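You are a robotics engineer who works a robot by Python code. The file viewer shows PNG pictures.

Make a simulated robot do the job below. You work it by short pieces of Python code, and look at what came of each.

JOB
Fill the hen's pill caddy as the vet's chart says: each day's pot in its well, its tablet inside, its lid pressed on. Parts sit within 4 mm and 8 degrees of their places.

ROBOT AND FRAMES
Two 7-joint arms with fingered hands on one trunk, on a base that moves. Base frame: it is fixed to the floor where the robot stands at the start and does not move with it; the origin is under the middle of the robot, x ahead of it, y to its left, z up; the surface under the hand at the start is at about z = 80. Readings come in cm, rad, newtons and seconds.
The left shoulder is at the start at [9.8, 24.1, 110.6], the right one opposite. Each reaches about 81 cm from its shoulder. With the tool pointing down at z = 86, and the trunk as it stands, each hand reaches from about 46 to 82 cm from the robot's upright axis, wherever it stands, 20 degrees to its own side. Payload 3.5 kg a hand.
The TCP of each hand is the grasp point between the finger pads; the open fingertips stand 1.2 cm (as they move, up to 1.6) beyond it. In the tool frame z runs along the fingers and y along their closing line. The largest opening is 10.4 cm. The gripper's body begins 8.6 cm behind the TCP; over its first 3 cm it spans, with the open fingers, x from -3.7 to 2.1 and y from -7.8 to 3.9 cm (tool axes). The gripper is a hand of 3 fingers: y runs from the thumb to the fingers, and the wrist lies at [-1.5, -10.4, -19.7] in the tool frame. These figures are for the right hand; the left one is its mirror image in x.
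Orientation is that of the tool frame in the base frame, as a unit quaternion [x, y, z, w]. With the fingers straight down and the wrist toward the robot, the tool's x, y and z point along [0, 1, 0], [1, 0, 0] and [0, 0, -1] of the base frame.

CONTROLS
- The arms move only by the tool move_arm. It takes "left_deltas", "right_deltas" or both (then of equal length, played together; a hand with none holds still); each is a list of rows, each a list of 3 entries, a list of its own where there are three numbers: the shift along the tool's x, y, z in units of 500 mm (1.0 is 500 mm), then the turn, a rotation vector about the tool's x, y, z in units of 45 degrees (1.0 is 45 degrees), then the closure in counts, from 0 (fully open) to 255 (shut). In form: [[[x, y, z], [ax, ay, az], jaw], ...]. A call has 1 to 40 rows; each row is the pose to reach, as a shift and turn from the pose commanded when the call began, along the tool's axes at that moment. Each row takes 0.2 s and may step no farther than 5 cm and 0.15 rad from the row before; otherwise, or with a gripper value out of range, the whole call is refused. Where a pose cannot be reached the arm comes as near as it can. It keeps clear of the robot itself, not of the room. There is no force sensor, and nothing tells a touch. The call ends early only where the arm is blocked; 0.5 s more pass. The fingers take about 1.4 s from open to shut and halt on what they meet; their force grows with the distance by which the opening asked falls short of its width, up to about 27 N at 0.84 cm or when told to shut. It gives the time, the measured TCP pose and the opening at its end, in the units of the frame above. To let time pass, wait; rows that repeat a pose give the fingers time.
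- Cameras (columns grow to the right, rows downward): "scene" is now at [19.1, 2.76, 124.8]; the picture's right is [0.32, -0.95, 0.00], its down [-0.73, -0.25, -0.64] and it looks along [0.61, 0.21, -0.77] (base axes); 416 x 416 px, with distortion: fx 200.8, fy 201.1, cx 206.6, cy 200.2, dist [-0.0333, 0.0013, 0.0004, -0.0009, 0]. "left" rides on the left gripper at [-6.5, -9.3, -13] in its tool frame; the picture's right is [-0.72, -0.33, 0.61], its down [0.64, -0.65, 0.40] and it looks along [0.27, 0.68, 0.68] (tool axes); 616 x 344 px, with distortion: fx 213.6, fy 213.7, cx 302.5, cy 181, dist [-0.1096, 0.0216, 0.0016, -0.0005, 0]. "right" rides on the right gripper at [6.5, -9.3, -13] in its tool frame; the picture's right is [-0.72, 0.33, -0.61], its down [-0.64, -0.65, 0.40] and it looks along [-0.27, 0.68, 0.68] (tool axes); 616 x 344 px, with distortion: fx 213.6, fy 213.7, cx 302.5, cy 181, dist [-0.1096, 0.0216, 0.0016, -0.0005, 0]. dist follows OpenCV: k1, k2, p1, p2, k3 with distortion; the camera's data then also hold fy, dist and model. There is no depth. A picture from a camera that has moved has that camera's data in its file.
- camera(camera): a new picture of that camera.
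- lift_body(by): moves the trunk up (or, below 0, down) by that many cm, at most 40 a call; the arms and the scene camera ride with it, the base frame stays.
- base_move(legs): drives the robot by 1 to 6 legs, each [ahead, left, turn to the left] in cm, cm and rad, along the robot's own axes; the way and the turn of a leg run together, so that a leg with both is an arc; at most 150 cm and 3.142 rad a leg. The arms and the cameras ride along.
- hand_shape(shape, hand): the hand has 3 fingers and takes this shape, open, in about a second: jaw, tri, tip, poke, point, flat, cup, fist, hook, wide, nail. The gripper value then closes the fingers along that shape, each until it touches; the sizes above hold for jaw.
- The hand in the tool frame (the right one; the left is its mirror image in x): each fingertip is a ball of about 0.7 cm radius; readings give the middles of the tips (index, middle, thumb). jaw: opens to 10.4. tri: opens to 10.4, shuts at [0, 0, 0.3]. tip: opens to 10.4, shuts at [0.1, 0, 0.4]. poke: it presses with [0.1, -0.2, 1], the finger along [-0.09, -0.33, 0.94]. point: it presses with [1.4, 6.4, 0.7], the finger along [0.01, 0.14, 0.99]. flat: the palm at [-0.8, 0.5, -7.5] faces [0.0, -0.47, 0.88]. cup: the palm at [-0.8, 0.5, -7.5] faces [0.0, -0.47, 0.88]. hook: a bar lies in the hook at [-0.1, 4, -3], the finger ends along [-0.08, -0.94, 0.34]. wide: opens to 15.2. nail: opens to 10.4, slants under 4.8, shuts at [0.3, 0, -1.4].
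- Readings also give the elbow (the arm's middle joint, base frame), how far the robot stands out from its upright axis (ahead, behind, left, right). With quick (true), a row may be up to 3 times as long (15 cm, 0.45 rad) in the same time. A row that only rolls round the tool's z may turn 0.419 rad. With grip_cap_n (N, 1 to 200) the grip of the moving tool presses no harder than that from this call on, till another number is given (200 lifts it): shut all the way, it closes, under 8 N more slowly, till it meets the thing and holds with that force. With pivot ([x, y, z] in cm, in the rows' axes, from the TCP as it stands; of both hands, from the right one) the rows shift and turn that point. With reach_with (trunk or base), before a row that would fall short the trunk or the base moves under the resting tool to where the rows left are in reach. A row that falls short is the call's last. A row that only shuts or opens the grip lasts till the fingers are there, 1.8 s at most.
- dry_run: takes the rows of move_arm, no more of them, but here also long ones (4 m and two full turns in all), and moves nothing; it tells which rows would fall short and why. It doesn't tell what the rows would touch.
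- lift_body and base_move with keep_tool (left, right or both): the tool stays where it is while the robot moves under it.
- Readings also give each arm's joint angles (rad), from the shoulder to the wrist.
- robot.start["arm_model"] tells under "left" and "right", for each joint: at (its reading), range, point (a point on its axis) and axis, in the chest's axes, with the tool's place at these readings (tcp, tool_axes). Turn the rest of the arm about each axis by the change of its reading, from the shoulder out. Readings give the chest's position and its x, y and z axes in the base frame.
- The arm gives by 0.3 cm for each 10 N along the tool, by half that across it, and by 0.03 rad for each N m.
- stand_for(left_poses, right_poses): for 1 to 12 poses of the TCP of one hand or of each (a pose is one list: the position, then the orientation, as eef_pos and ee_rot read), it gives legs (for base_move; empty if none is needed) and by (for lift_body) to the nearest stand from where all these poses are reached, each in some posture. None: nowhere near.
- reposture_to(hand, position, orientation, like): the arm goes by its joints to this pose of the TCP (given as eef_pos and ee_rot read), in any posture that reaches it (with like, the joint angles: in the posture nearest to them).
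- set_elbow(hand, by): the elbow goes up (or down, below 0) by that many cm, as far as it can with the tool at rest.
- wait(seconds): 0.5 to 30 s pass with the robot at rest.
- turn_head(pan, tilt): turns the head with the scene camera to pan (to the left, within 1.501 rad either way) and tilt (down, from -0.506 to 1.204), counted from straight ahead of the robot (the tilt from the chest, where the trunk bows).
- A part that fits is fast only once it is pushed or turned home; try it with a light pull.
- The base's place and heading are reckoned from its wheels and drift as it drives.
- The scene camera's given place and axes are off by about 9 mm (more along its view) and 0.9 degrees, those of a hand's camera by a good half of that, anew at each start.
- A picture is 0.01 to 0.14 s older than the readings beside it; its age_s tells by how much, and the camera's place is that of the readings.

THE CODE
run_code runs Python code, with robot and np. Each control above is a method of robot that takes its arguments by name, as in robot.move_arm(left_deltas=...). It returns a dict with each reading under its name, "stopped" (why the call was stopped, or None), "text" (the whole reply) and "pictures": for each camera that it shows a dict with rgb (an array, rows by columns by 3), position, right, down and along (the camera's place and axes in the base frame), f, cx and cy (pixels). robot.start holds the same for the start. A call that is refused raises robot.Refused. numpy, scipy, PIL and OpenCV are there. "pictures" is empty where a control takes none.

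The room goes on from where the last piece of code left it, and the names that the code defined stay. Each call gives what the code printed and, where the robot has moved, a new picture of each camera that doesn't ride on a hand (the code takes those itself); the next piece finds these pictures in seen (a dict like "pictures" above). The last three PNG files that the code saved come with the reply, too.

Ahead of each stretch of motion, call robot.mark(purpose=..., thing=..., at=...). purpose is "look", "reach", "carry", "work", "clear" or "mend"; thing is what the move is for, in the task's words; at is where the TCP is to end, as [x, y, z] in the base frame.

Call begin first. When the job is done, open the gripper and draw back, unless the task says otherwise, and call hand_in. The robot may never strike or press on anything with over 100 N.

Request:
begin()

```text
The code runs in /workdir/runs/start0.
time_s: 0.0
left_eef_pos: [39.3, 33.23, 110.33]
left_ee_rot: [0.708, 0.706, 0.0, 0.0]
left_gripper_width: 10.4
left_shape: jaw
left_fingertips: [[-0.62, 5.84, 0.31], [1.18, 5.96, 0.43], [-0.09, -5.95, 0.12]]
left_joint angles: [1.459, 1.218, -0.29, 2.288, 1.56, -2.011, 0.869]
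left_elbow: [21.2, 52.14, 109.58]
right_eef_pos: [54.65, -15.57, 102.65]
right_ee_rot: [0.708, 0.707, 0.0, 0.0]
right_gripper_width: 10.35
right_shape: jaw
right_fingertips: [[0.6, 5.76, 0.29], [-1.07, 5.92, 0.35], [0.02, -5.95, 0.25]]
right_joint angles: [1.468, 0.499, -0.735, 1.969, 0.84, -2.011, 0.934]
right_elbow: [36.06, -36.77, 103.94]
trunk travel left (down, up): [-20.4, 55.0]
robot x, y, heading: [0.22, -0.07, -0.0]
stands out: [62.1, 24.0, 59.6, 44.1]
chest position: [7.9, 0.02, 111.09]
chest axes: [[0.9763, 0.0, -0.2166], [0.0, 1.0, 0.0], [0.2166, 0.0, 0.9763]]
head pan, tilt: [0.33, 0.874]
at 0 s; pictures: scene
```

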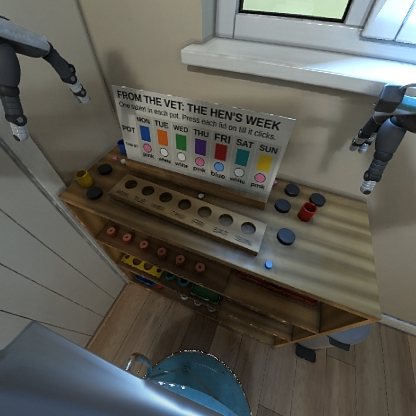

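```python
from PIL import Image
import cv2, json
print(robot.start.keys())
s=robot.start
for k,v in s.items():
    if k not in('pictures','text'): print(k, v)
def save(p,name,scale=3,crop=None):
    im=Image.fromarray(p['rgb'])
    if crop: im=im.crop(crop)
    im=im.resize((int(im.width*scale),int(im.height*scale)),Image.LANCZOS); im.save(name)
ps={}
for c in ['scene','left','right']:
    r=robot.camera(camera=c); ps[c]=r['pictures'][c]
    print({k:v for k,v in ps[c].items() if k!='rgb'})
    save(ps[c],c+'.png',3 if c=='scene' else 2)
```

```text
dict_keys(['stopped', 'text', 'time_s', 'left_eef_pos', 'left_ee_rot', 'left_gripper_width', 'left_shape', 'left_fingertips', 'left_joint angles', 'left_elbow', 'right_eef_pos', 'right_ee_rot', 'right_gripper_width', 'right_shape', 'right_fingertips', 'right_joint angles', 'right_elbow', 'trunk travel left (down, up)', 'robot x, y, heading', 'stands out', 'chest position', 'chest axes', 'head pan, tilt', 'pictures', 'arm_model'])
stopped None
time_s 0.0
left_eef_pos [39.3, 33.23, 110.33]
left_ee_rot [0.708, 0.706, 0.0, 0.0]
left_gripper_width 10.4
left_shape jaw
left_fingertips [[-0.62, 5.84, 0.31], [1.18, 5.96, 0.43], [-0.09, -5.95, 0.12]]
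left_joint angles [1.459, 1.218, -0.29, 2.288, 1.56, -2.011, 0.869]
left_elbow [21.2, 52.14, 109.58]
right_eef_pos [54.65, -15.57, 102.65]
right_ee_rot [0.708, 0.707, 0.0, 0.0]
right_gripper_width 10.35
right_shape jaw
right_fingertips [[0.6, 5.76, 0.29], [-1.07, 5.92, 0.35], [0.02, -5.95, 0.25]]
right_joint angles [1.468, 0.499, -0.735, 1.969, 0.84, -2.011, 0.934]
right_elbow [36.06, -36.77, 103.94]
trunk travel left (down, up) [-20.4, 55.0]
robot x, y, heading [0.22, -0.07, -0.0]
stands out [62.1, 24.0, 59.6, 44.1]
chest position [7.9, 0.02, 111.09]
chest axes [[0.9763, 0.0, -0.2166], [0.0, 1.0, 0.0], [0.2166, 0.0, 0.9763]]
head pan, tilt [0.33, 0.874]
arm_model {'left': {'at': [1.45927, 1.21772, -0.29007, 2.28795, 1.56102, -2.0101, 0.86848], 'range': [[-1.15192, 2.96706], [-0.40143, 2.56563], [-2.56563, 2.56563], [0.03491, 2.51327], [-2.86234, 2.86234], [-2.00713, 2.00713], [-3.00197, 3.00197]], 'point': [[2.0, 17.35, 0.0], [2.0, 24.05, 0.0], [5.11, 32.54, -0.35], [13.44, 52.07, 1.49], [15.38, 47.75, 9.57], [16.43, 34.67, 23.2], [20.62, 34.67, 19.63]], 'axis': [[0.0, -1.0, 0.0], [0.1113, 0.0, 0.9938], [-0.3436, -0.9383, 0.0385], [0.8617, -0.3313, -0.3844], [-0.0556, 0.6913, -0.7204], [-0.496, -0.6453, -0.581], [-0.7606, 0.0002, 0.6492]], 'slides': [False, False, False, False, False, False, False], 'tcp': [30.9, 33.16, 6.21], 'tool_axes': [[0.0007, 1.0, 0.0006], [0.9762, -0.0008, 0.2168], [0.2168, 0.0004, -0.9762]]}, 'right': {'at': [1.46852, 0.49951, -0.73496, 1.96856, 0.83915, -2.0101, 0.93427], 'range': [[-1.15192, 2.96706], [-0.40143, 2.56563], [-2.56563, 2.56563], [0.03491, 2.51327], [-2.86234, 2.86234], [-2.00713, 2.00713], [-3.00197, 3.00197]], 'point': [[2.0, -17.35, 0.0], [2.0, -24.05, 0.0], [9.9, -28.39, -0.81], [29.47, -36.81, -0.68], [32.46, -30.94, 5.97],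 [32.96, -17.15, 18.94], [37.14, -17.15, 15.36]], 'axis': [[0.0, -1.0, 0.0], [-0.1021, 0.0, -0.9948], [0.8732, -0.4791, -0.0896], [-0.2851, -0.6512, 0.7033], [0.0263, 0.7282, 0.6849], [0.5225, -0.5941, 0.6116], [0.7602, -0.0003, -0.6497]], 'slides': [False, False, False, False, False, False, False], 'tcp': [47.42, -15.65, 1.94], 'tool_axes': [[0.0, 1.0, -0.0005], [0.9764, 0.0001, 0.2161], [0.2161, -0.0005, -0.9764]]}}
{'position': array([ 19.1 ,   2.76, 124.8 ]), 'right': array([ 0.3242, -0.946 ,  0.    ]), 'down': array([-0.7257, -0.2487, -0.6415]), 'along': array([ 0.6069,  0.208 , -0.7671]), 'f': 200.8, 'cx': 206.6, 'cy': 200.2, 'fy': 201.1, 'dist': array([-0.0333,  0.0013,  0.0004, -0.0009,  0.    ]), 'model': 'radial', 'age_s': 0.014}
{'position': array([ 30.08,  26.56, 123.29]), 'right': array([-0.3278, -0.7181, -0.6138]), 'down': array([-0.6519,  0.6422, -0.4032]), 'along': array([ 0.6837,  0.268 , -0.6787]), 'f': 213.6, 'cx': 302.5, 'cy': 181.0, 'fy': 213.7, 'dist': array([-0.1096,  0.0216,  0.0016, -0.0005,  0.    ]), 'model': 'radial', 'age_s': 0.022}
{'position': array([ 45.19,  -9.19, 115.68]), 'right': array([ 0.3263, -0.7194,  0.6132]), 'down': array([-0.6521, -0.6409, -0.4049]), 'along': array([ 0.6844, -0.2677, -0.6783]), 'f': 213.6, 'cx': 302.5, 'cy': 181.0, 'fy': 213.7, 'dist': array([-0.1096,  0.0216,  0.0016, -0.0005,  0.    ]), 'model': 'radial', 'age_s': 0.044}
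at 0 s; pictures: scene.png, left.png, right.png
```

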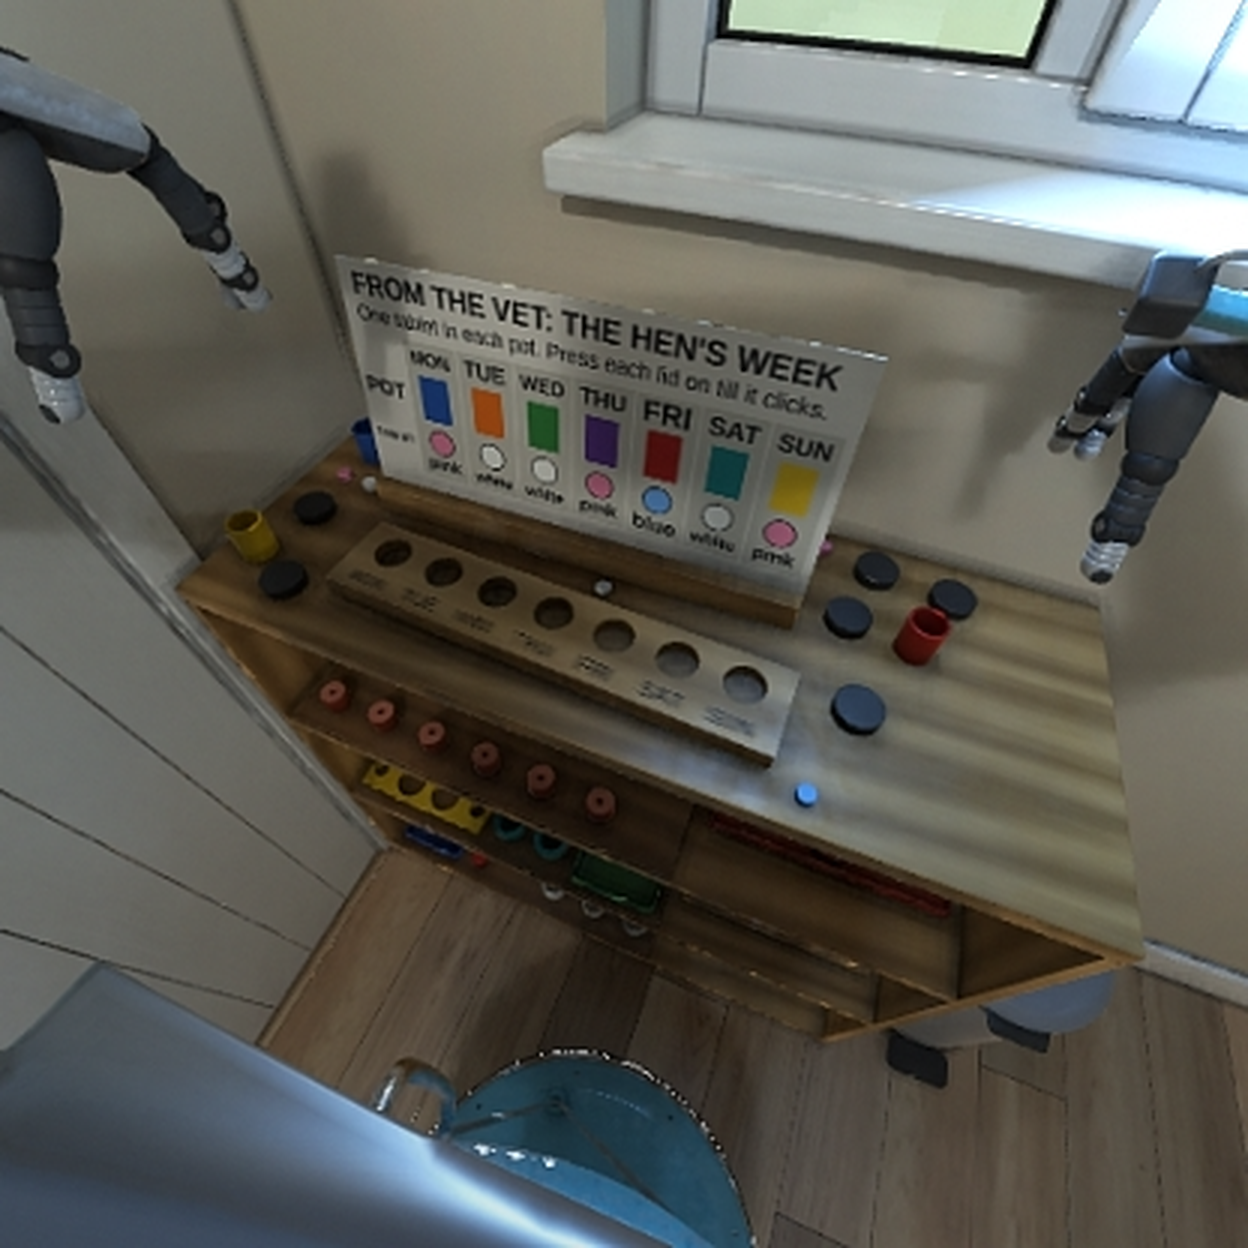

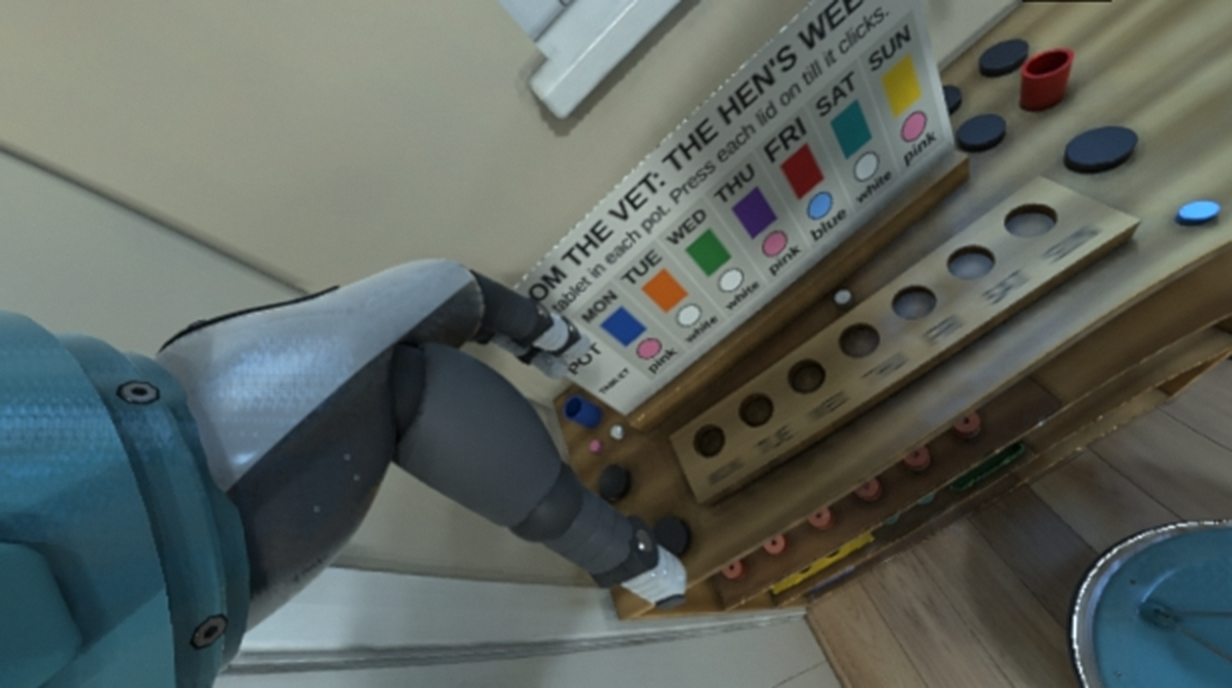

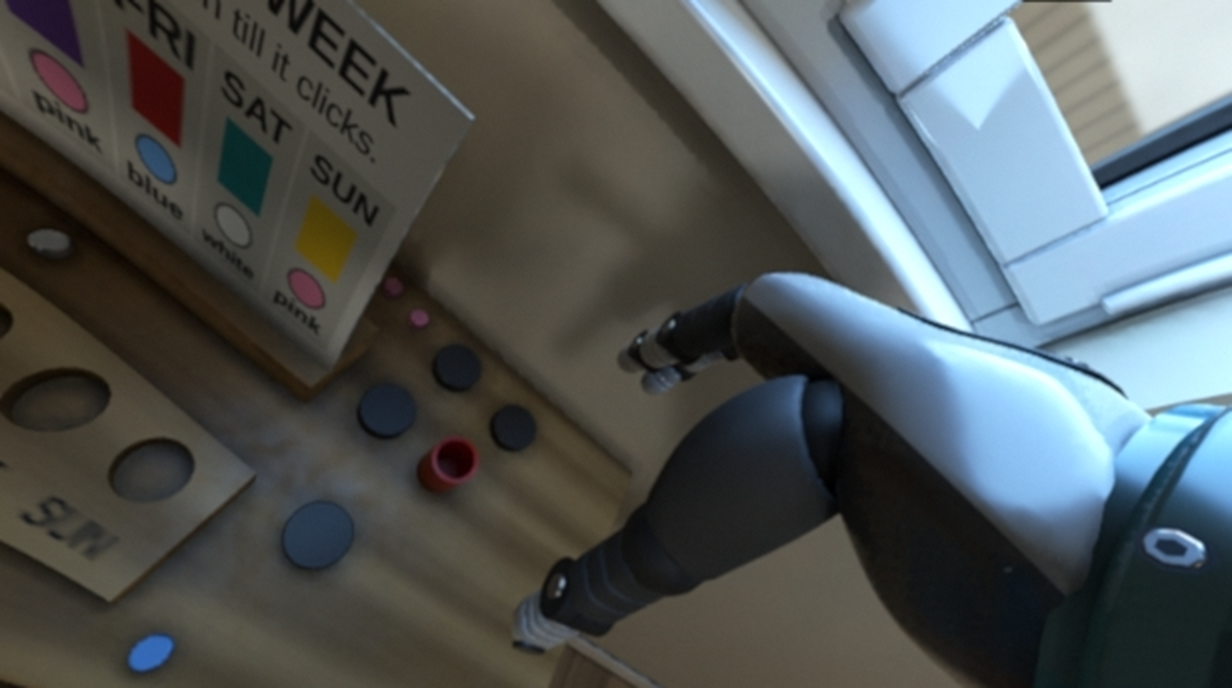

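```python
from scipy.spatial.transform import Rotation as Rot
def Kof(p): return np.array([[p['f'],0,p['cx']],[0,p.get('fy',p['f']),p['cy']],[0,0,1.]])
def Rof(p):
    M=np.array([p['right'],p['down'],p['along']]).T
    u,_,vt=np.linalg.svd(M); return u@vt
def ray(p,u,v):
    n=cv2.undistortPointsIter(np.array([[[u,v]]],float),Kof(p),np.array(p['dist'],float),None,None,(3,100,1e-9))[0,0]
    d=Rof(p)@np.array([n[0],n[1],1.]); return d/np.linalg.norm(d)
def onz(p,u,v,z):
    d=ray(p,u,v); o=np.array(p['position']); return o+d*(z-o[2])/d[2]
def proj(p,X):
    X=np.atleast_2d(np.array(X,float)); c=(X-np.array(p['position']))@Rof(p)
    return cv2.projectPoints(c,np.zeros(3),np.zeros(3),Kof(p),np.array(p['dist'],float))[0][:,0]
def tri(obs):
    A=np.zeros((3,3));b=np.zeros(3)
    for p,u,v in obs:
        d=ray(p,u,v);M=np.eye(3)-np.outer(d,d);A+=M;b+=M@np.array(p['position'])
    X=np.linalg.solve(A,b)
    return X,[np.round(proj(p,X)[0]-[u,v],1) for p,u,v in obs]
np.set_printoptions(precision=2,suppress=True,linewidth=150)
S,L,R=ps['scene'],ps['left'],ps['right']
def s3(u,v): return (S,(u+.5)/3-.5,(v+.5)/3-.5)
def l2(u,v): return (L,(u+.5)/2-.5,(v+.5)/2-.5)
def r2(u,v): return (R,(u+.5)/2-.5,(v+.5)/2-.5)
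for n,o in dict(blue=[s3(806,794),l2(1198,211),r2(150,652)],lidA=[s3(859,707),l2(1101,147),r2(318,534)],lidB=[s3(848,616),l2(981,131),r2(387,409)],
  lidC=[s3(877,569),r2(457,367)],lidD=[s3(952,597),l2(1003,57),r2(513,427)],red=[s3(930,622),l2(1049,65),r2(454,460)],
  sun=[s3(745,684),l2(1030,220),r2(152,469)],sat=[s3(677,659),l2(971,262),r2(57,400)],mon=[s3(392,553),l2(709,440)],
  white=[s3(603,587),l2(843,297),r2(49,241)],chartTR=[s3(887,357),r2(473,118)],cadFR=[s3(777,755),l2(1139,222),r2(109,598)],cadBR=[s3(800,672),l2(1042,178),r2(255,473)],
  pinkL=[s3(345,473),l2(595,446)],whiteL=[s3(370,484),l2(617,432)],lidE=[s3(314,507),l2(614,481)],lidF=[s3(282,578),l2(671,535)]).items():
    print(n,*tri(o))
for n,(u,v) in dict(FL=(178,588),FR=(1143,957),BR=(1100,603),BL=(352,432),yel=(258,550),chartL=(378,495),chartR=(793,626)).items():
    print(n,onz(*s3(u,v),80))
def topview(p,z=80,x0=25,x1=95,y0=-45,y1=70,res=10):
    xs=np.arange(x1,x0,-1/res);ys=np.arange(y1,y0,-1/res)
    X,Y=np.meshgrid(xs,ys,indexing='ij')
    P=np.stack([X,Y,np.full_like(X,z)],-1).reshape(-1,3)
    c=(P-np.array(p['position']))@Rof(p)
    x=c[:,0]/c[:,2];y=c[:,1]/c[:,2];r2_=x*x+y*y
    k1,k2,p1,p2,k3=p['dist'];f=1+k1*r2_+k2*r2_**2
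    xd=x*f+2*p1*x*y+p2*(r2_+2*x*x);yd=y*f+p1*(r2_+2*y*y)+2*p2*x*y
    u=(xd*p['f']+p['cx']);v=yd*p['fy']+p['cy']
    u[(c[:,2]<0.1)|(r2_>6)]=-100
    im=cv2.remap(p['rgb'],u.reshape(X.shape).astype('f4'),v.reshape(X.shape).astype('f4'),cv2.INTER_CUBIC)
    st=5 if (x1-x0)>25 else 1
    for x in range(int(np.ceil(x0/st))*st,int(x1)+1,st):
        r=int((x1-x)*res); cv2.line(im,(0,r),(8,r),(255,255,0),1); cv2.putText(im,str(x),(10,r+4),0,0.4,(255,255,0),1)
    for y in range(int(np.ceil(y0/st))*st,int(y1)+1,st):
        c_=int((y1-y)*res); cv2.line(im,(c_,0),(c_,8),(255,255,0),1); cv2.putText(im,str(y),(c_-8,20),0,0.4,(255,255,0),1)
    return im
Image.fromarray(topview(S)).save('top.png')
```

```text
blue [41.21 -5.9  80.65] [array([ 5.5, -0.8]), array([5.9, 4.7]), array([-4. , -8.8])]
lidA [50.17 -9.02 80.75] [array([ 4.8, -0.8]), array([2.5, 4. ]), array([-3.4, -5.8])]
lidB [60.3  -7.17 80.43] [array([ 3.9, -1.1]), array([1.5, 3.9]), array([-2.3, -3.9])]
lidC [69.49 -9.59 77.44] [array([1.4, 1.2]), array([-1. , -2.7])]
lidD [ 66.27 -16.86  80.34] [array([ 4.1, -1.2]), array([1.6, 3.4]), array([-2.4, -3.5])]
red [ 58.91 -13.5   83.61] [array([ 4.2, -0.8]), array([1.7, 3.3]), array([-2.7, -4.5])]
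sun [48.1   0.72 82.33] [array([ 4.2, -0.4]), array([2.9, 4.3]), array([-2.7, -7.5])]
sat [48.47  6.73 82.49] [array([ 3.9, -0.1]), array([2.6, 4.4]), array([-2.9, -8.1])]
mon [50.04 35.62 84.89] [array([ 1.4, -1.7]), array([1. , 2.9])]
white [55.3  16.06 80.97] [array([ 3. , -0.2]), array([1.5, 3.7]), array([-2.7, -6.2])]
chartTR [ 64.56  -2.16 103.02] [array([-0., -0.]), array([-0.,  0.])]
cadFR [42.56 -2.83 82.26] [array([ 4.2, -0.1]), array([4.7, 3.6]), array([-2.5, -9. ])]
cadBR [50.89 -3.53 82.05] [array([ 4.3, -0.1]), array([1.5, 3.5]), array([-3.3, -5.9])]
pinkL [59.87 48.65 83.48] [array([ 0.7, -0.9]), array([0.5, 1.5])]
whiteL [59.51 45.22 83.19] [array([ 0.8, -1.1]), array([0.6, 1.8])]
lidE [53.82 47.86 83.88] [array([ 1.1, -1.2]), array([0.6, 2.1])]
lidF [44.71 44.34 83.84] [array([ 1.9, -1.6]), array([0.7, 3.4])]
FL [41.82 57.58 80.  ]
FR [ 36.68 -28.08  80.  ]
BR [ 69.79 -30.08  80.  ]
BL [70.16 56.67 80.  ]
yel [48.84 53.48 80.  ]
chartL [60.57 46.36 80.  ]
chartR [56.97 -1.39 80.  ]
at 0 s; pictures: top.png
```

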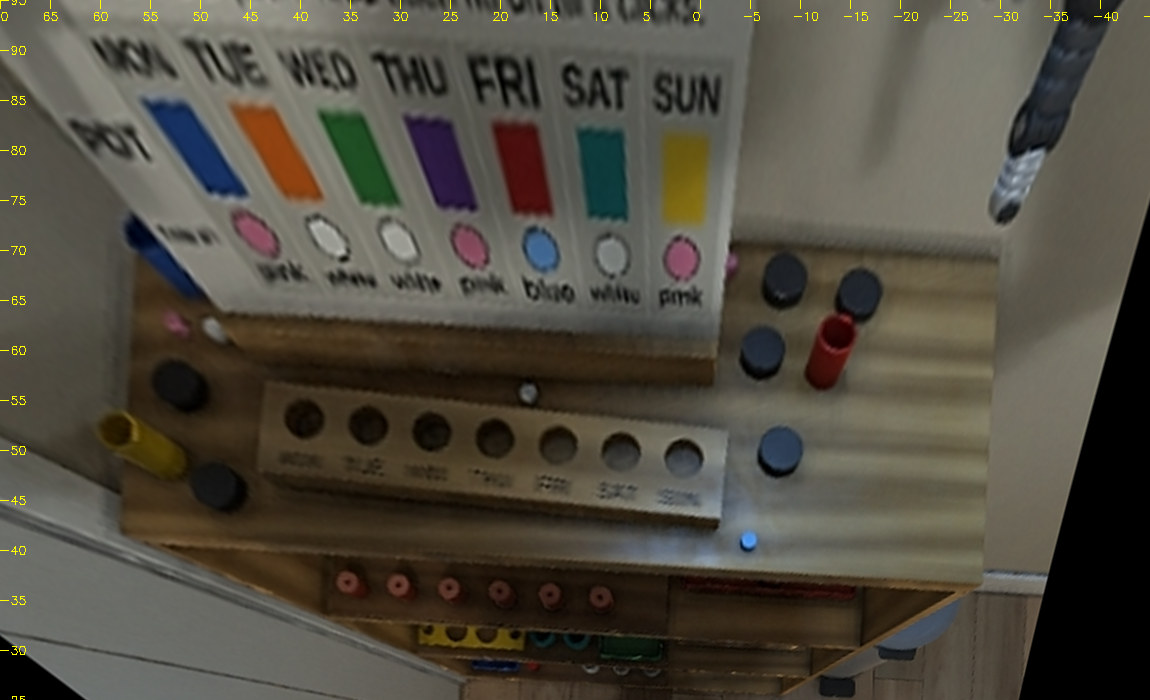

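```python
def zoom(p,name,crop,scale=6,gamma=0.7):
    a=(255*(p['rgb']/255.)**gamma).astype('uint8')
    im=Image.fromarray(a).crop(crop); im=im.resize((int(im.width*scale),int(im.height*scale)),Image.BICUBIC); im.save(name)
zoom(R,'a.png',(140,90,340,300),5)
zoom(L,'b.png',(250,150,420,320),6)
zoom(S,'c.png',(50,110,190,230),8)
print(onz(*r2(393,287),80.6),onz(*r2(419,318),80.6),onz(*r2(457,367),80.8),onz(*r2(630,470),80))
```

```text
[69.47 -0.85 80.6 ] [68.68 -4.49 80.6 ] [ 67.03 -10.01  80.8 ] [ 70.95 -31.76  80.  ]
at 0 s; pictures: a.png, b.png, c.png
```

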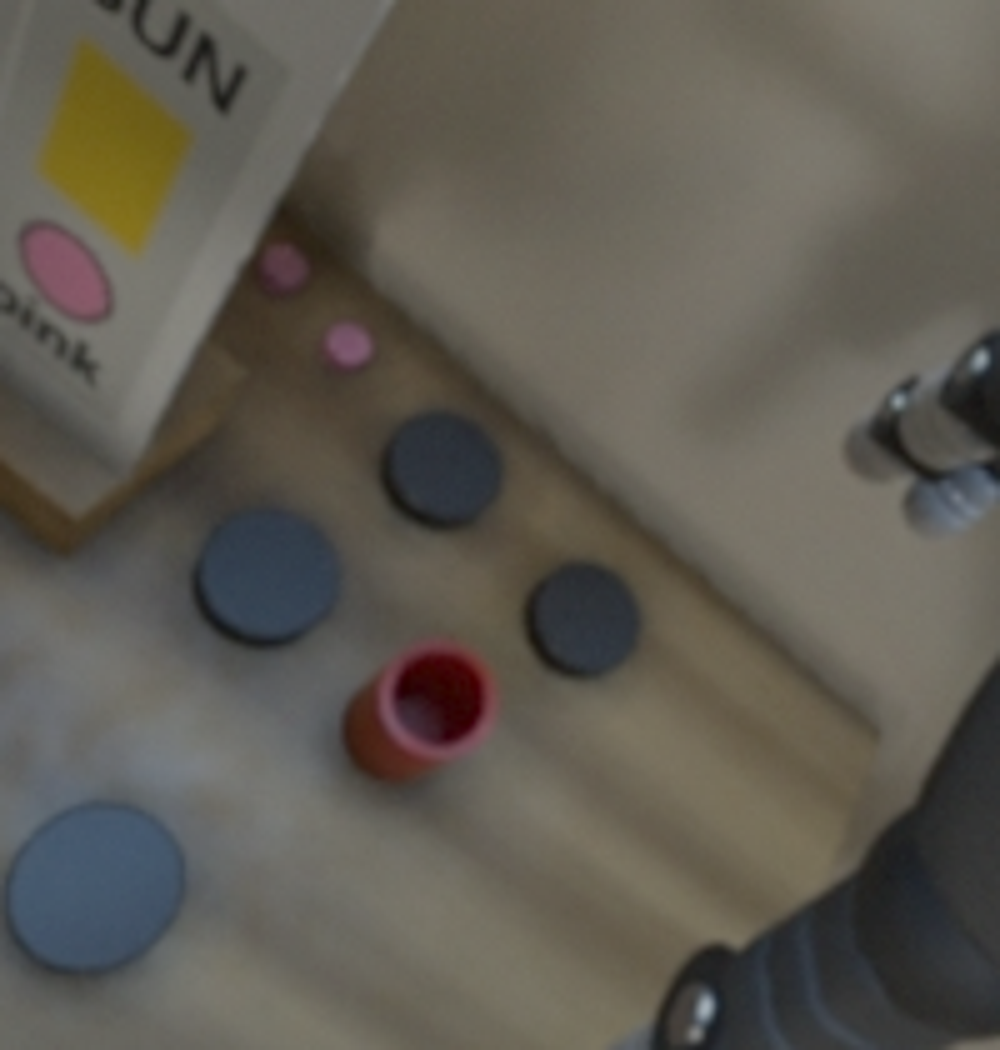

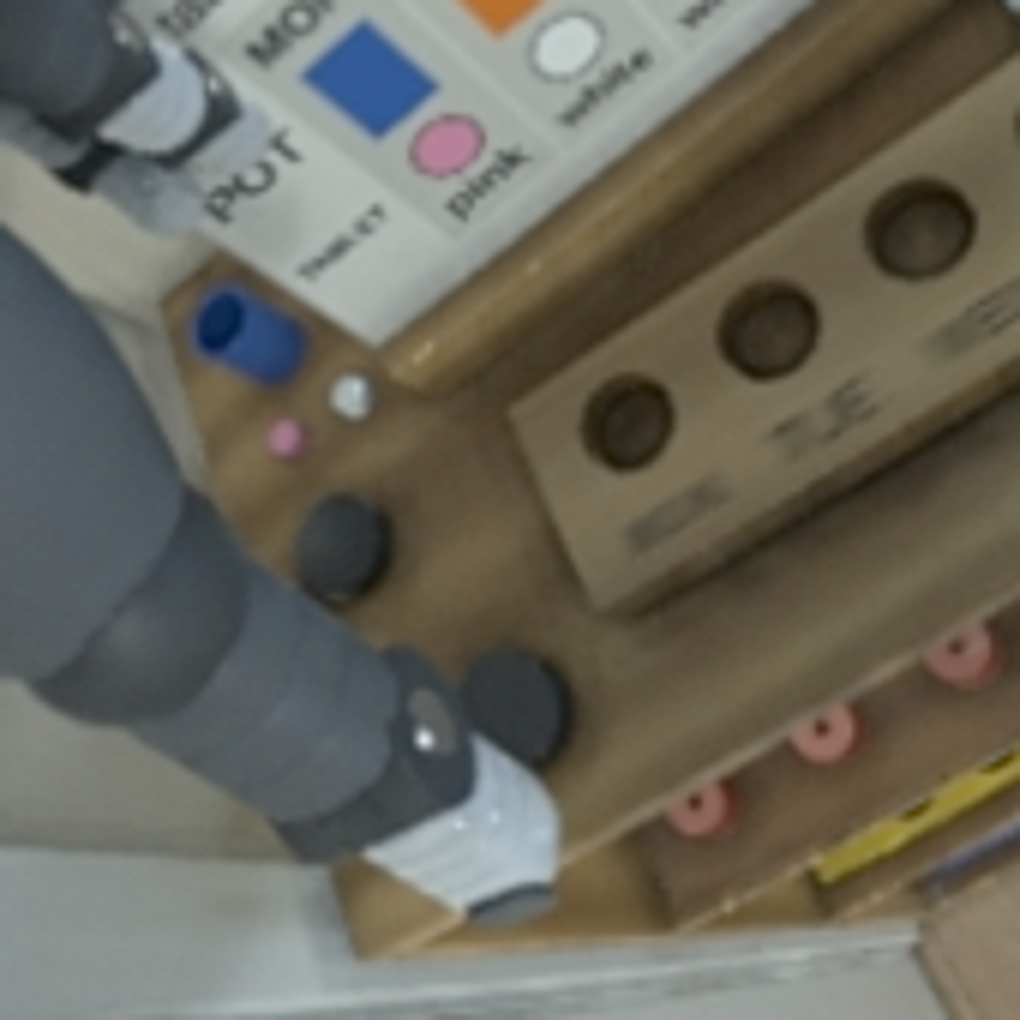

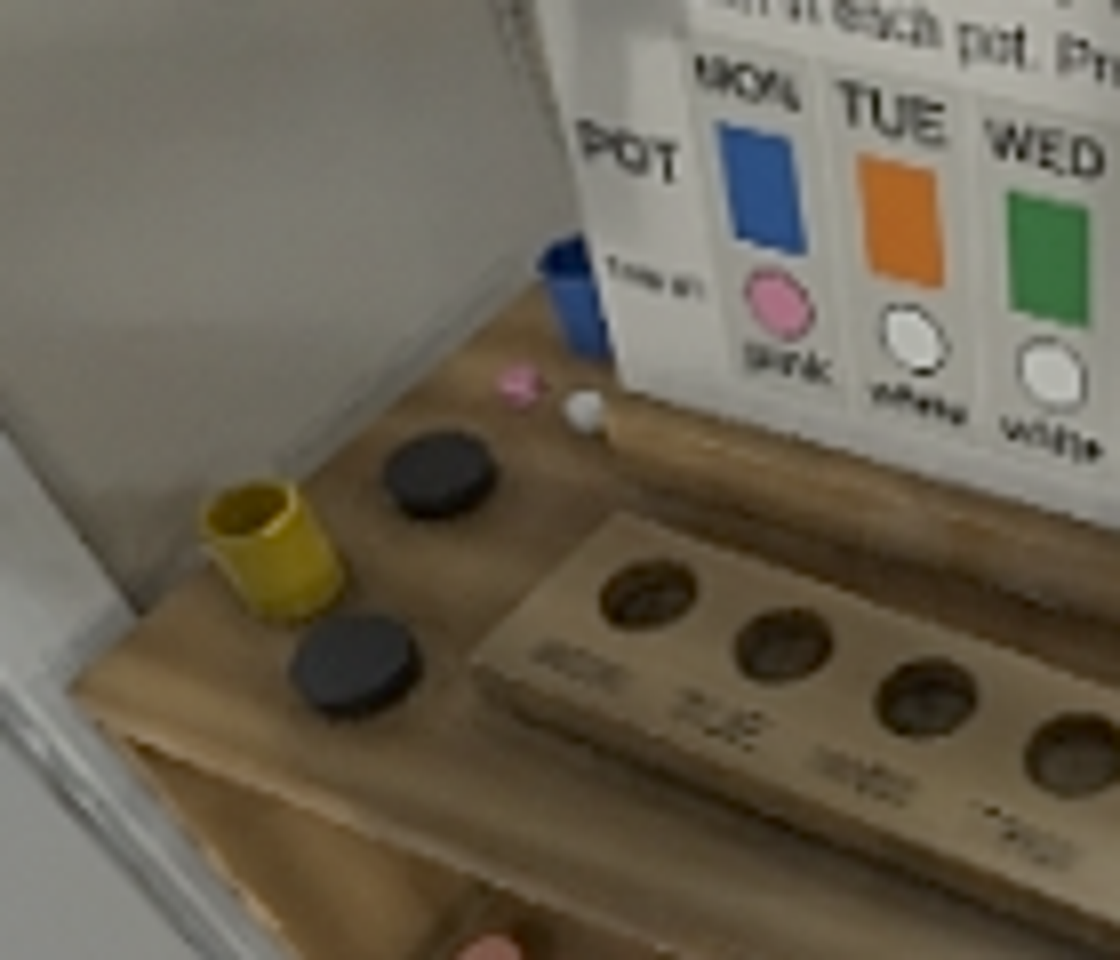

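```python
for n,o in dict(sillTopFL=[s3(544,151),l2(528,85)],sillBotFL=[s3(547,190),l2(558,119)],chartTL=[s3(335,256),l2(520,282)],chartBL=[s3(383,476),l2(627,415)],chartBR=[s3(803,598),l2(954,152),r2(331,366)],
   footBR=[s3(793,626),l2(969,180),r2(305,398)]).items():
    print(n,*tri(o))
ST={'left':None,'right':None}
last=dict(robot.start)
def pose(h,r=None):
    r=r or last
    return np.array(r[h+'_eef_pos'],float),Rot.from_quat(r[h+'_ee_rot'])
CMD={h:pose(h) for h in('left','right')}
R0=Rot.from_matrix(np.array([[0,1,0],[1,0,0],[0,0,-1.]]).T)
def ori(yaw,pitch=0,roll=0):
    # yaw: direction of tool y (deg, to the left of +x); pitch>0: fingers point forward (along tool y heading); roll about heading
    return Rot.from_euler('z',yaw,degrees=True)*Rot.from_euler('x',roll,degrees=True)*Rot.from_euler('y',-pitch,degrees=True)*R0
def row(h,p,Rr,j):
    p0,r0=CMD[h]
    return [list(map(float,r0.inv().apply(np.array(p)-p0)/50)),list(map(float,(r0.inv()*Rr).as_rotvec()/(np.pi/4))),int(round(j))]
def dry(h,poses):
    r=robot.dry_run(**{h+'_deltas':[row(h,p,Rr,0) for p,Rr in poses]}); return r['text']
print(dry('right',[([58,-24,100],ori(70))]))
print(dry('right',[([58,-24,100],ori(50,20))]))
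print(dry('right',[([62,-20,98],ori(60,30))]))
```

```text
sillTopFL [ 67.97  25.42 113.44] [array([-0.1, -4.3]), array([3.7, 3.8])]
sillBotFL [ 68.18  25.54 110.33] [array([ 0.1, -1.4]), array([1.1, 1.4])]
chartTL [ 53.8   34.61 109.75] [array([ 0.3, -2.7]), array([2.4, 3.1])]
chartBL [58.41 41.89 85.94] [array([ 0.8, -1.2]), array([0.7, 1.9])]
chartBR [59.25 -2.33 82.46] [array([ 3.2, -1.3]), array([0.8, 3.6]), array([-2.1, -2.3])]
footBR [57.31 -2.14 79.9 ] [array([ 2.7, -0. ]), array([1. , 2.4]), array([-1.6, -4. ])]
every row is in reach
right fingertips at the last pose, as now bent (base frame): [[59.3, -18.4, 99.7], [60.9, -18.9, 99.6], [55.9, -29.6, 99.8]]
every row is in reach
right fingertips at the last pose, as now bent (base frame): [[61.0, -19.4, 101.7], [62.4, -20.4, 101.7], [54.4, -28.3, 97.8]]
every row is in reach
right fingertips at the last pose, as now bent (base frame): [[63.9, -15.3, 100.6], [65.5, -16.0, 100.6], [59.4, -24.4, 94.9]]
at 0 s; pictures: scene
```

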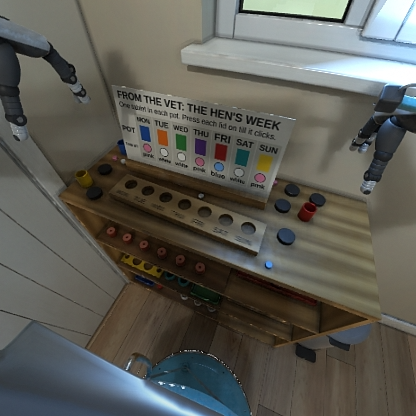

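```python
from scipy.optimize import least_squares, minimize
AM=robot.start['arm_model']
def chest(r=None):
    r=r or last
    M=np.array(r['chest axes'],float).T; u,_,vt=np.linalg.svd(M)
    return np.array(r['chest position'],float),u@vt
def fk(h,q,ch=None):
    m=AM[h]; c,C=ch or chest()
    Rm=np.eye(3);t=np.zeros(3);pts=[]
    for i in range(7):
        pt=np.array(m['point'][i]);ax=np.array(m['axis'][i]);ax=ax/np.linalg.norm(ax)
        pts.append(Rm@pt+t)
        Ri=Rot.from_rotvec(ax*(q[i]-m['at'][i])).as_matrix()
        t=t+Rm@(pt-Ri@pt);Rm=Rm@Ri
    p=Rm@np.array(m['tcp'])+t; T=Rm@np.array(m['tool_axes']).T
    return C@p+c,Rot.from_matrix(C@T),np.array(pts)@C.T+c
def ik(h,p,Rr,q0,ch=None,w=0.3):
    rg=np.array(AM[h]['range']);q0=np.clip(q0,rg[:,0]+1e-3,rg[:,1]-1e-3)
    def f(q):
        P,Q,_=fk(h,q,ch); return np.r_[P-p,30*(Q*Rr.inv()).as_rotvec(),w*(q-q0)]
    s=least_squares(f,q0,bounds=(rg[:,0],rg[:,1])); return s.x,np.linalg.norm(s.fun[:6])
for h in('left','right'):
    P,Q,pts=fk(h,last[h+'_joint angles']);print(P,Q.as_quat(),pts[3],pts[5])
def campos(h,p,Rr): return np.array(p)+Rr.apply([6.5 if h=='right' else -6.5,-9.3,-13])
q0=np.array(last['right_joint angles'])
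for yaw,pitch,roll in [(70,0,0),(80,20,0),(90,30,0),(90,30,30),(90,30,-30),(70,40,-30),(90,40,-50),(60,30,-40)]:
    Rr=ori(yaw,pitch,roll);p=np.array([61,-22,95.])
    q,e=ik('right',p,Rr,q0);_,_,pts=fk('right',q)
    print(yaw,pitch,roll,'cam',campos('right',p,Rr),'look',Rr.apply([-.27,.68,.68]),'wr',pts[5],'elb',pts[3],q,round(e,2),round(np.degrees((Rr*R0.inv()).magnitude())))
```

```text
[ 39.41  33.21 110.45] [ 0.71  0.71  0.   -0.  ] [ 21.34  52.09 109.63] [ 28.97  34.69 130.18]
[ 54.58 -15.61 102.68] [ 0.71  0.71 -0.   -0.  ] [ 36.53 -36.78 104.03] [ 44.17 -17.11 122.43]
70 0 0 cam [ 51.71 -28.52 108.  ] look [ 0.49  0.55 -0.68] wr [ 58.84 -32.33 114.72] elb [ 35.12 -37.53 100.79] [ 1.32  0.51 -0.47  1.29  1.31 -1.72 -0.73] 0.01 70
80 20 0 cam [ 52.31 -33.86 104.04] look [ 0.42  0.81 -0.41] wr [ 59.6  -38.57 109.96] elb [ 34.37 -36.53  97.99] [ 1.21  0.44 -0.18  1.15  1.47 -1.74 -1.04] 0.02 82
90 30 0 cam [ 54.5  -36.55 101.61] look [ 0.27  0.93 -0.25] wr [ 62.48 -40.9  106.86] elb [ 36.01 -34.95  99.96] [ 1.3   0.38 -0.1   0.83  1.53 -1.87 -1.31] 0.03 94
90 30 30 cam [ 58.67 -36.55 103.97] look [ 0.11  0.93 -0.35] wr [ 65.48 -40.5  105.03] elb [ 38.75 -32.62 107.61] [ 1.59  0.31 -0.19  0.21  1.43 -1.97 -1.18] 2.34 90
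90 30 -30 cam [ 52.07 -36.55  97.47] look [ 0.36  0.93 -0.08] wr [ 56.37 -40.9  106.03] elb [ 31.86 -35.83  93.5 ] [ 1.02  0.4   0.05  1.3   1.54 -1.72 -1.59] 0.02 104
70 40 -30 cam [ 48.55 -33.94  95.2 ] look [0.59 0.81 0.06] wr [ 51.21 -40.44 103.03] elb [ 27.87 -34.62  88.72] [ 0.81  0.34  0.19  1.57  1.48 -1.5  -1.43] 0.01 92
90 40 -50 cam [ 53.77 -37.48  92.58] look [0.24 0.96 0.15] wr [ 55.52 -42.66 101.55] elb [ 28.31 -47.58 105.91] [ 1.52  0.98 -1.45  1.27 -0.2   1.1   0.59] 0.02 120
60 30 -40 cam [ 45.73 -29.99  95.88] look [ 0.78  0.62 -0.02] wr [ 45.95 -35.13 105.06] elb [ 23.19 -42.11  90.33] [ 0.68  0.66 -0.14  1.91  1.28 -1.   -1.12] 0.02 84
at 0 s; pictures: none, as the robot has not moved
```

```python
def plane(a,b):
    n=np.cross(ray(*a),ray(*b));n/=np.linalg.norm(n);return n,n@np.array(a[0]['position'])
def line2(p1,p2,ys=(25,0,-30)):
    for y in ys:
        A=np.array([p1[0],p2[0],[0,1,0]]);print('  ',np.linalg.solve(A,[p1[1],p2[1],y]))
print('top');line2(plane(s3(544,151),s3(1150,252)),plane(r2(655,0),r2(960,320)))
print('bot');line2(plane(s3(547,190),s3(1135,290)),plane(r2(600,0),r2(885,295)))
print('table back');line2(plane(s3(840,535),s3(1100,603)),plane(r2(430,292),r2(630,470)))
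print(onz(*l2(555,398),80),onz(*l2(620,618),80),onz(*l2(1020,5),80),onz(*l2(945,80),80))
zoom(S,'a.png',(170,20,416,130),5,1)
zoom(R,'b.png',(270,0,616,200),3.5,1)
```

```text
top
   [ 99.59  25.   104.17]
   [ 70.49   0.   110.95]
   [ 35.58 -30.   119.08]
bot
   [ 87.93  25.   103.76]
   [ 60.42   0.   111.63]
   [ 27.39 -30.   121.07]
table back
   [75.58 25.   77.25]
   [74.53  0.   77.15]
   [ 73.27 -30.    77.02]
[75.32 54.07 80.  ] [42.28 55.75 80.  ] [ 72.13 -25.31  80.  ] [ 71.01 -13.36  80.  ]
at 0 s; pictures: a.png, b.png
```

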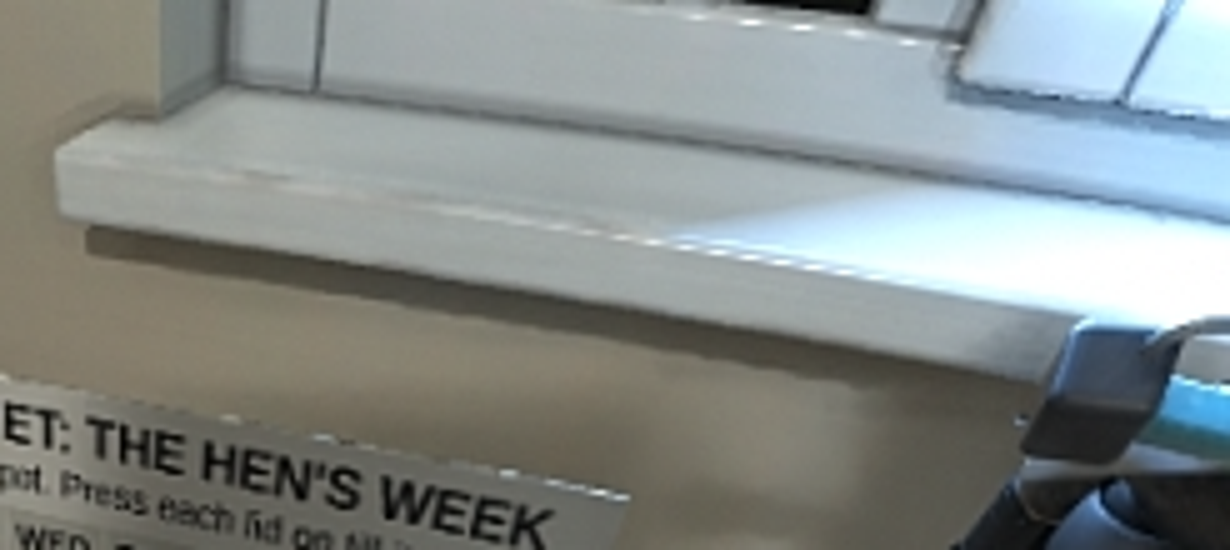

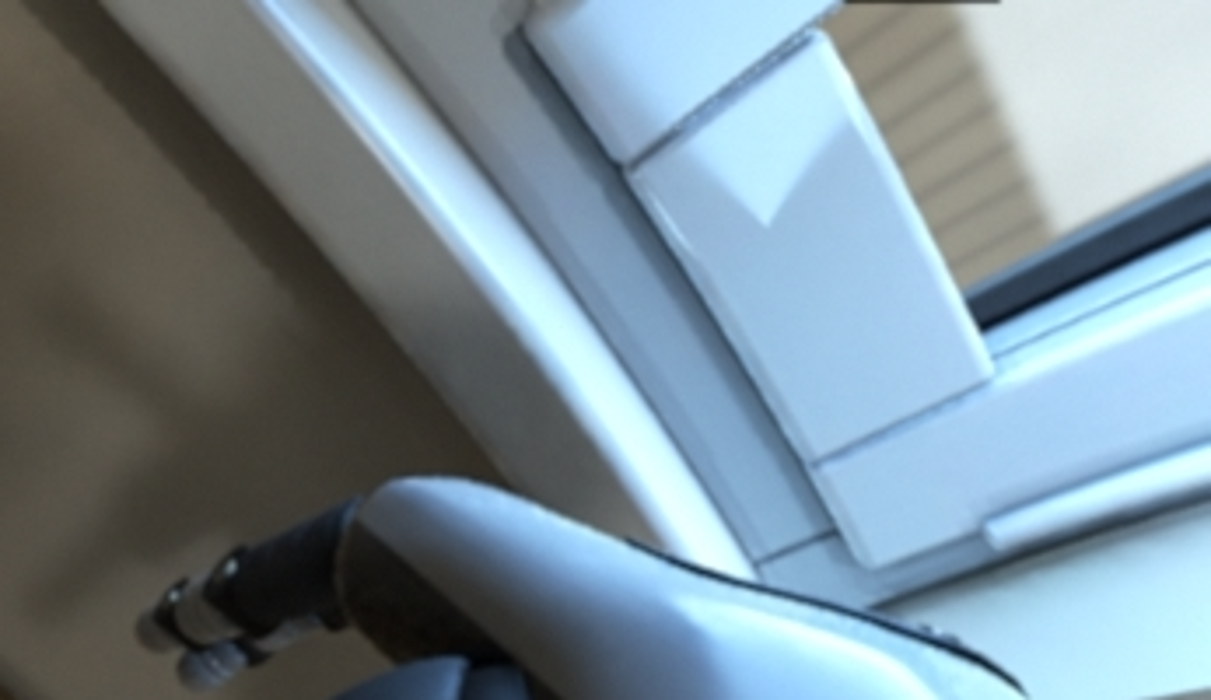

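```python
from scipy.spatial.transform import Slerp
JAW={'left':0,'right':0}
LOG=[]
def upd(r):
    global last
    last=dict(last);last.update({k:v for k,v in r.items() if k!='pictures'});return r
def sync(h): CMD[h]=pose(h)
def plan(h,wps,step=4.0,rstep=0.13,blend=True,endslow=True):
    # wps: list of (pos,Rot|None,jaw|None[,step]) -> list of (pos,Rot,jaw)
    P=[CMD[h][0]];Q=[CMD[h][1]];J=[JAW[h]];N=[]
    for w in wps:
        P.append(np.array(w[0],float) if w[0] is not None else P[-1]);Q.append(w[1] if len(w)>1 and w[1] is not None else Q[-1]);J.append(w[2] if len(w)>2 and w[2] is not None else J[-1])
        st=w[3] if len(w)>3 else step
        N.append(max(1,int(np.ceil(max(np.linalg.norm(P[-1]-P[-2])/st,(Q[-1]*Q[-2].inv()).magnitude()/rstep)-1e-6))))
    out=[];knots=[]
    for i,n in enumerate(N):
        sl=Slerp([0,1],Rot.concatenate([Q[i],Q[i+1]]))
        for k in range(1,n+1):
            t=k/n;out.append([P[i]+(P[i+1]-P[i])*t,sl(t),J[i]+(J[i+1]-J[i])*t])
    return out
def play(pl,**kw):
    # pl: dict hand-> list of poses
    n=max(len(v) for v in pl.values())
    pl={h:v+[v[-1]]*(n-len(v)) for h,v in pl.items()}
    for s in range(0,n,40):
        a={h+'_deltas':[row(h,*x) for x in v[s:s+40]] for h,v in pl.items()}
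        r=upd(robot.move_arm(**a,**kw))
        for h,v in pl.items():
            x=v[s:s+40][-1];CMD[h]=(np.array(x[0]),x[1]);JAW[h]=x[2]
            p,q=pose(h)
            print(h,'t',r['time_s'],'at',p,'err',p-x[0],'rot',round(np.degrees((q*x[1].inv()).magnitude()),1),'w',r[h+'_gripper_width'],'stop',r['stopped'])
        if r['stopped']:
            print(r['text'])
            for h in pl: sync(h)
            break
    return r
def go(h,wps,step=4.0,rstep=0.13,**kw): return play({h:plan(h,wps,step,rstep)},**kw)
PICS={}
def snap(c,name):
    r=upd(robot.camera(camera=c));p=r['pictures'][c];p['cam']=c;p['state']=dict(last);PICS[name]=p;return p
for c in ps: ps[c]['cam']=c;ps[c]['state']=dict(robot.start)
PICS['S0'],PICS['L0'],PICS['R0']=S,L,R
robot.mark(purpose='look',thing='the pots, lid and tablet hidden behind the chart',at=[58,-25,92])
r=go('right',[([58,-25,92],ori(88,28))])
print(r['text'])
p=snap('right','R1');zoom(p,'a.png',(0,0,616,344),2.4,0.8)
p=snap('scene','S1');zoom(p,'b.png',(0,0,416,416),3,0.8)
```

```text
right t 3.1 at [ 57.58 -25.02  91.99] err [-0.42 -0.02 -0.01] rot 0.2 w 10.35 stop None
time_s: 3.1
left_eef_pos: [39.3, 33.23, 110.33]
left_ee_rot: [0.708, 0.706, 0.0, 0.0]
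left_gripper_width: 10.4
left_shape: jaw
left_fingertips: [[-0.62, 5.84, 0.31], [1.18, 5.96, 0.43], [-0.09, -5.95, 0.12]]
left_joint angles: [1.461, 1.216, -0.29, 2.288, 1.562, -2.012, 0.869]
left_elbow: [21.41, 52.26, 109.58]
right_eef_pos: [57.58, -25.02, 91.99]
right_ee_rot: [0.015, 0.97, 0.242, 0.004]
right_gripper_width: 10.35
right_shape: jaw
right_fingertips: [[0.6, 5.76, 0.29], [-1.07, 5.92, 0.35], [0.02, -5.95, 0.25]]
right_joint angles: [1.169, 0.648, -0.422, 1.056, 1.899, -1.679, -1.293]
right_elbow: [31.6, -41.33, 98.08]
right joints allow a turn about the tool's z of: [4.363, -0.524]
trunk travel left (down, up): [-20.4, 55.0]
robot x, y, heading: [0.22, -0.07, -0.0]
stands out: [63.2, 24.0, 59.6, 49.5]
chest position: [7.9, 0.02, 111.06]
chest axes: [[0.9762, 0.0, -0.2169], [0.0, 1.0, 0.0], [0.2169, 0.0, 0.9762]]
head pan, tilt: [0.33, 0.874]
at 3 s; pictures: scene, a.png, b.png
```

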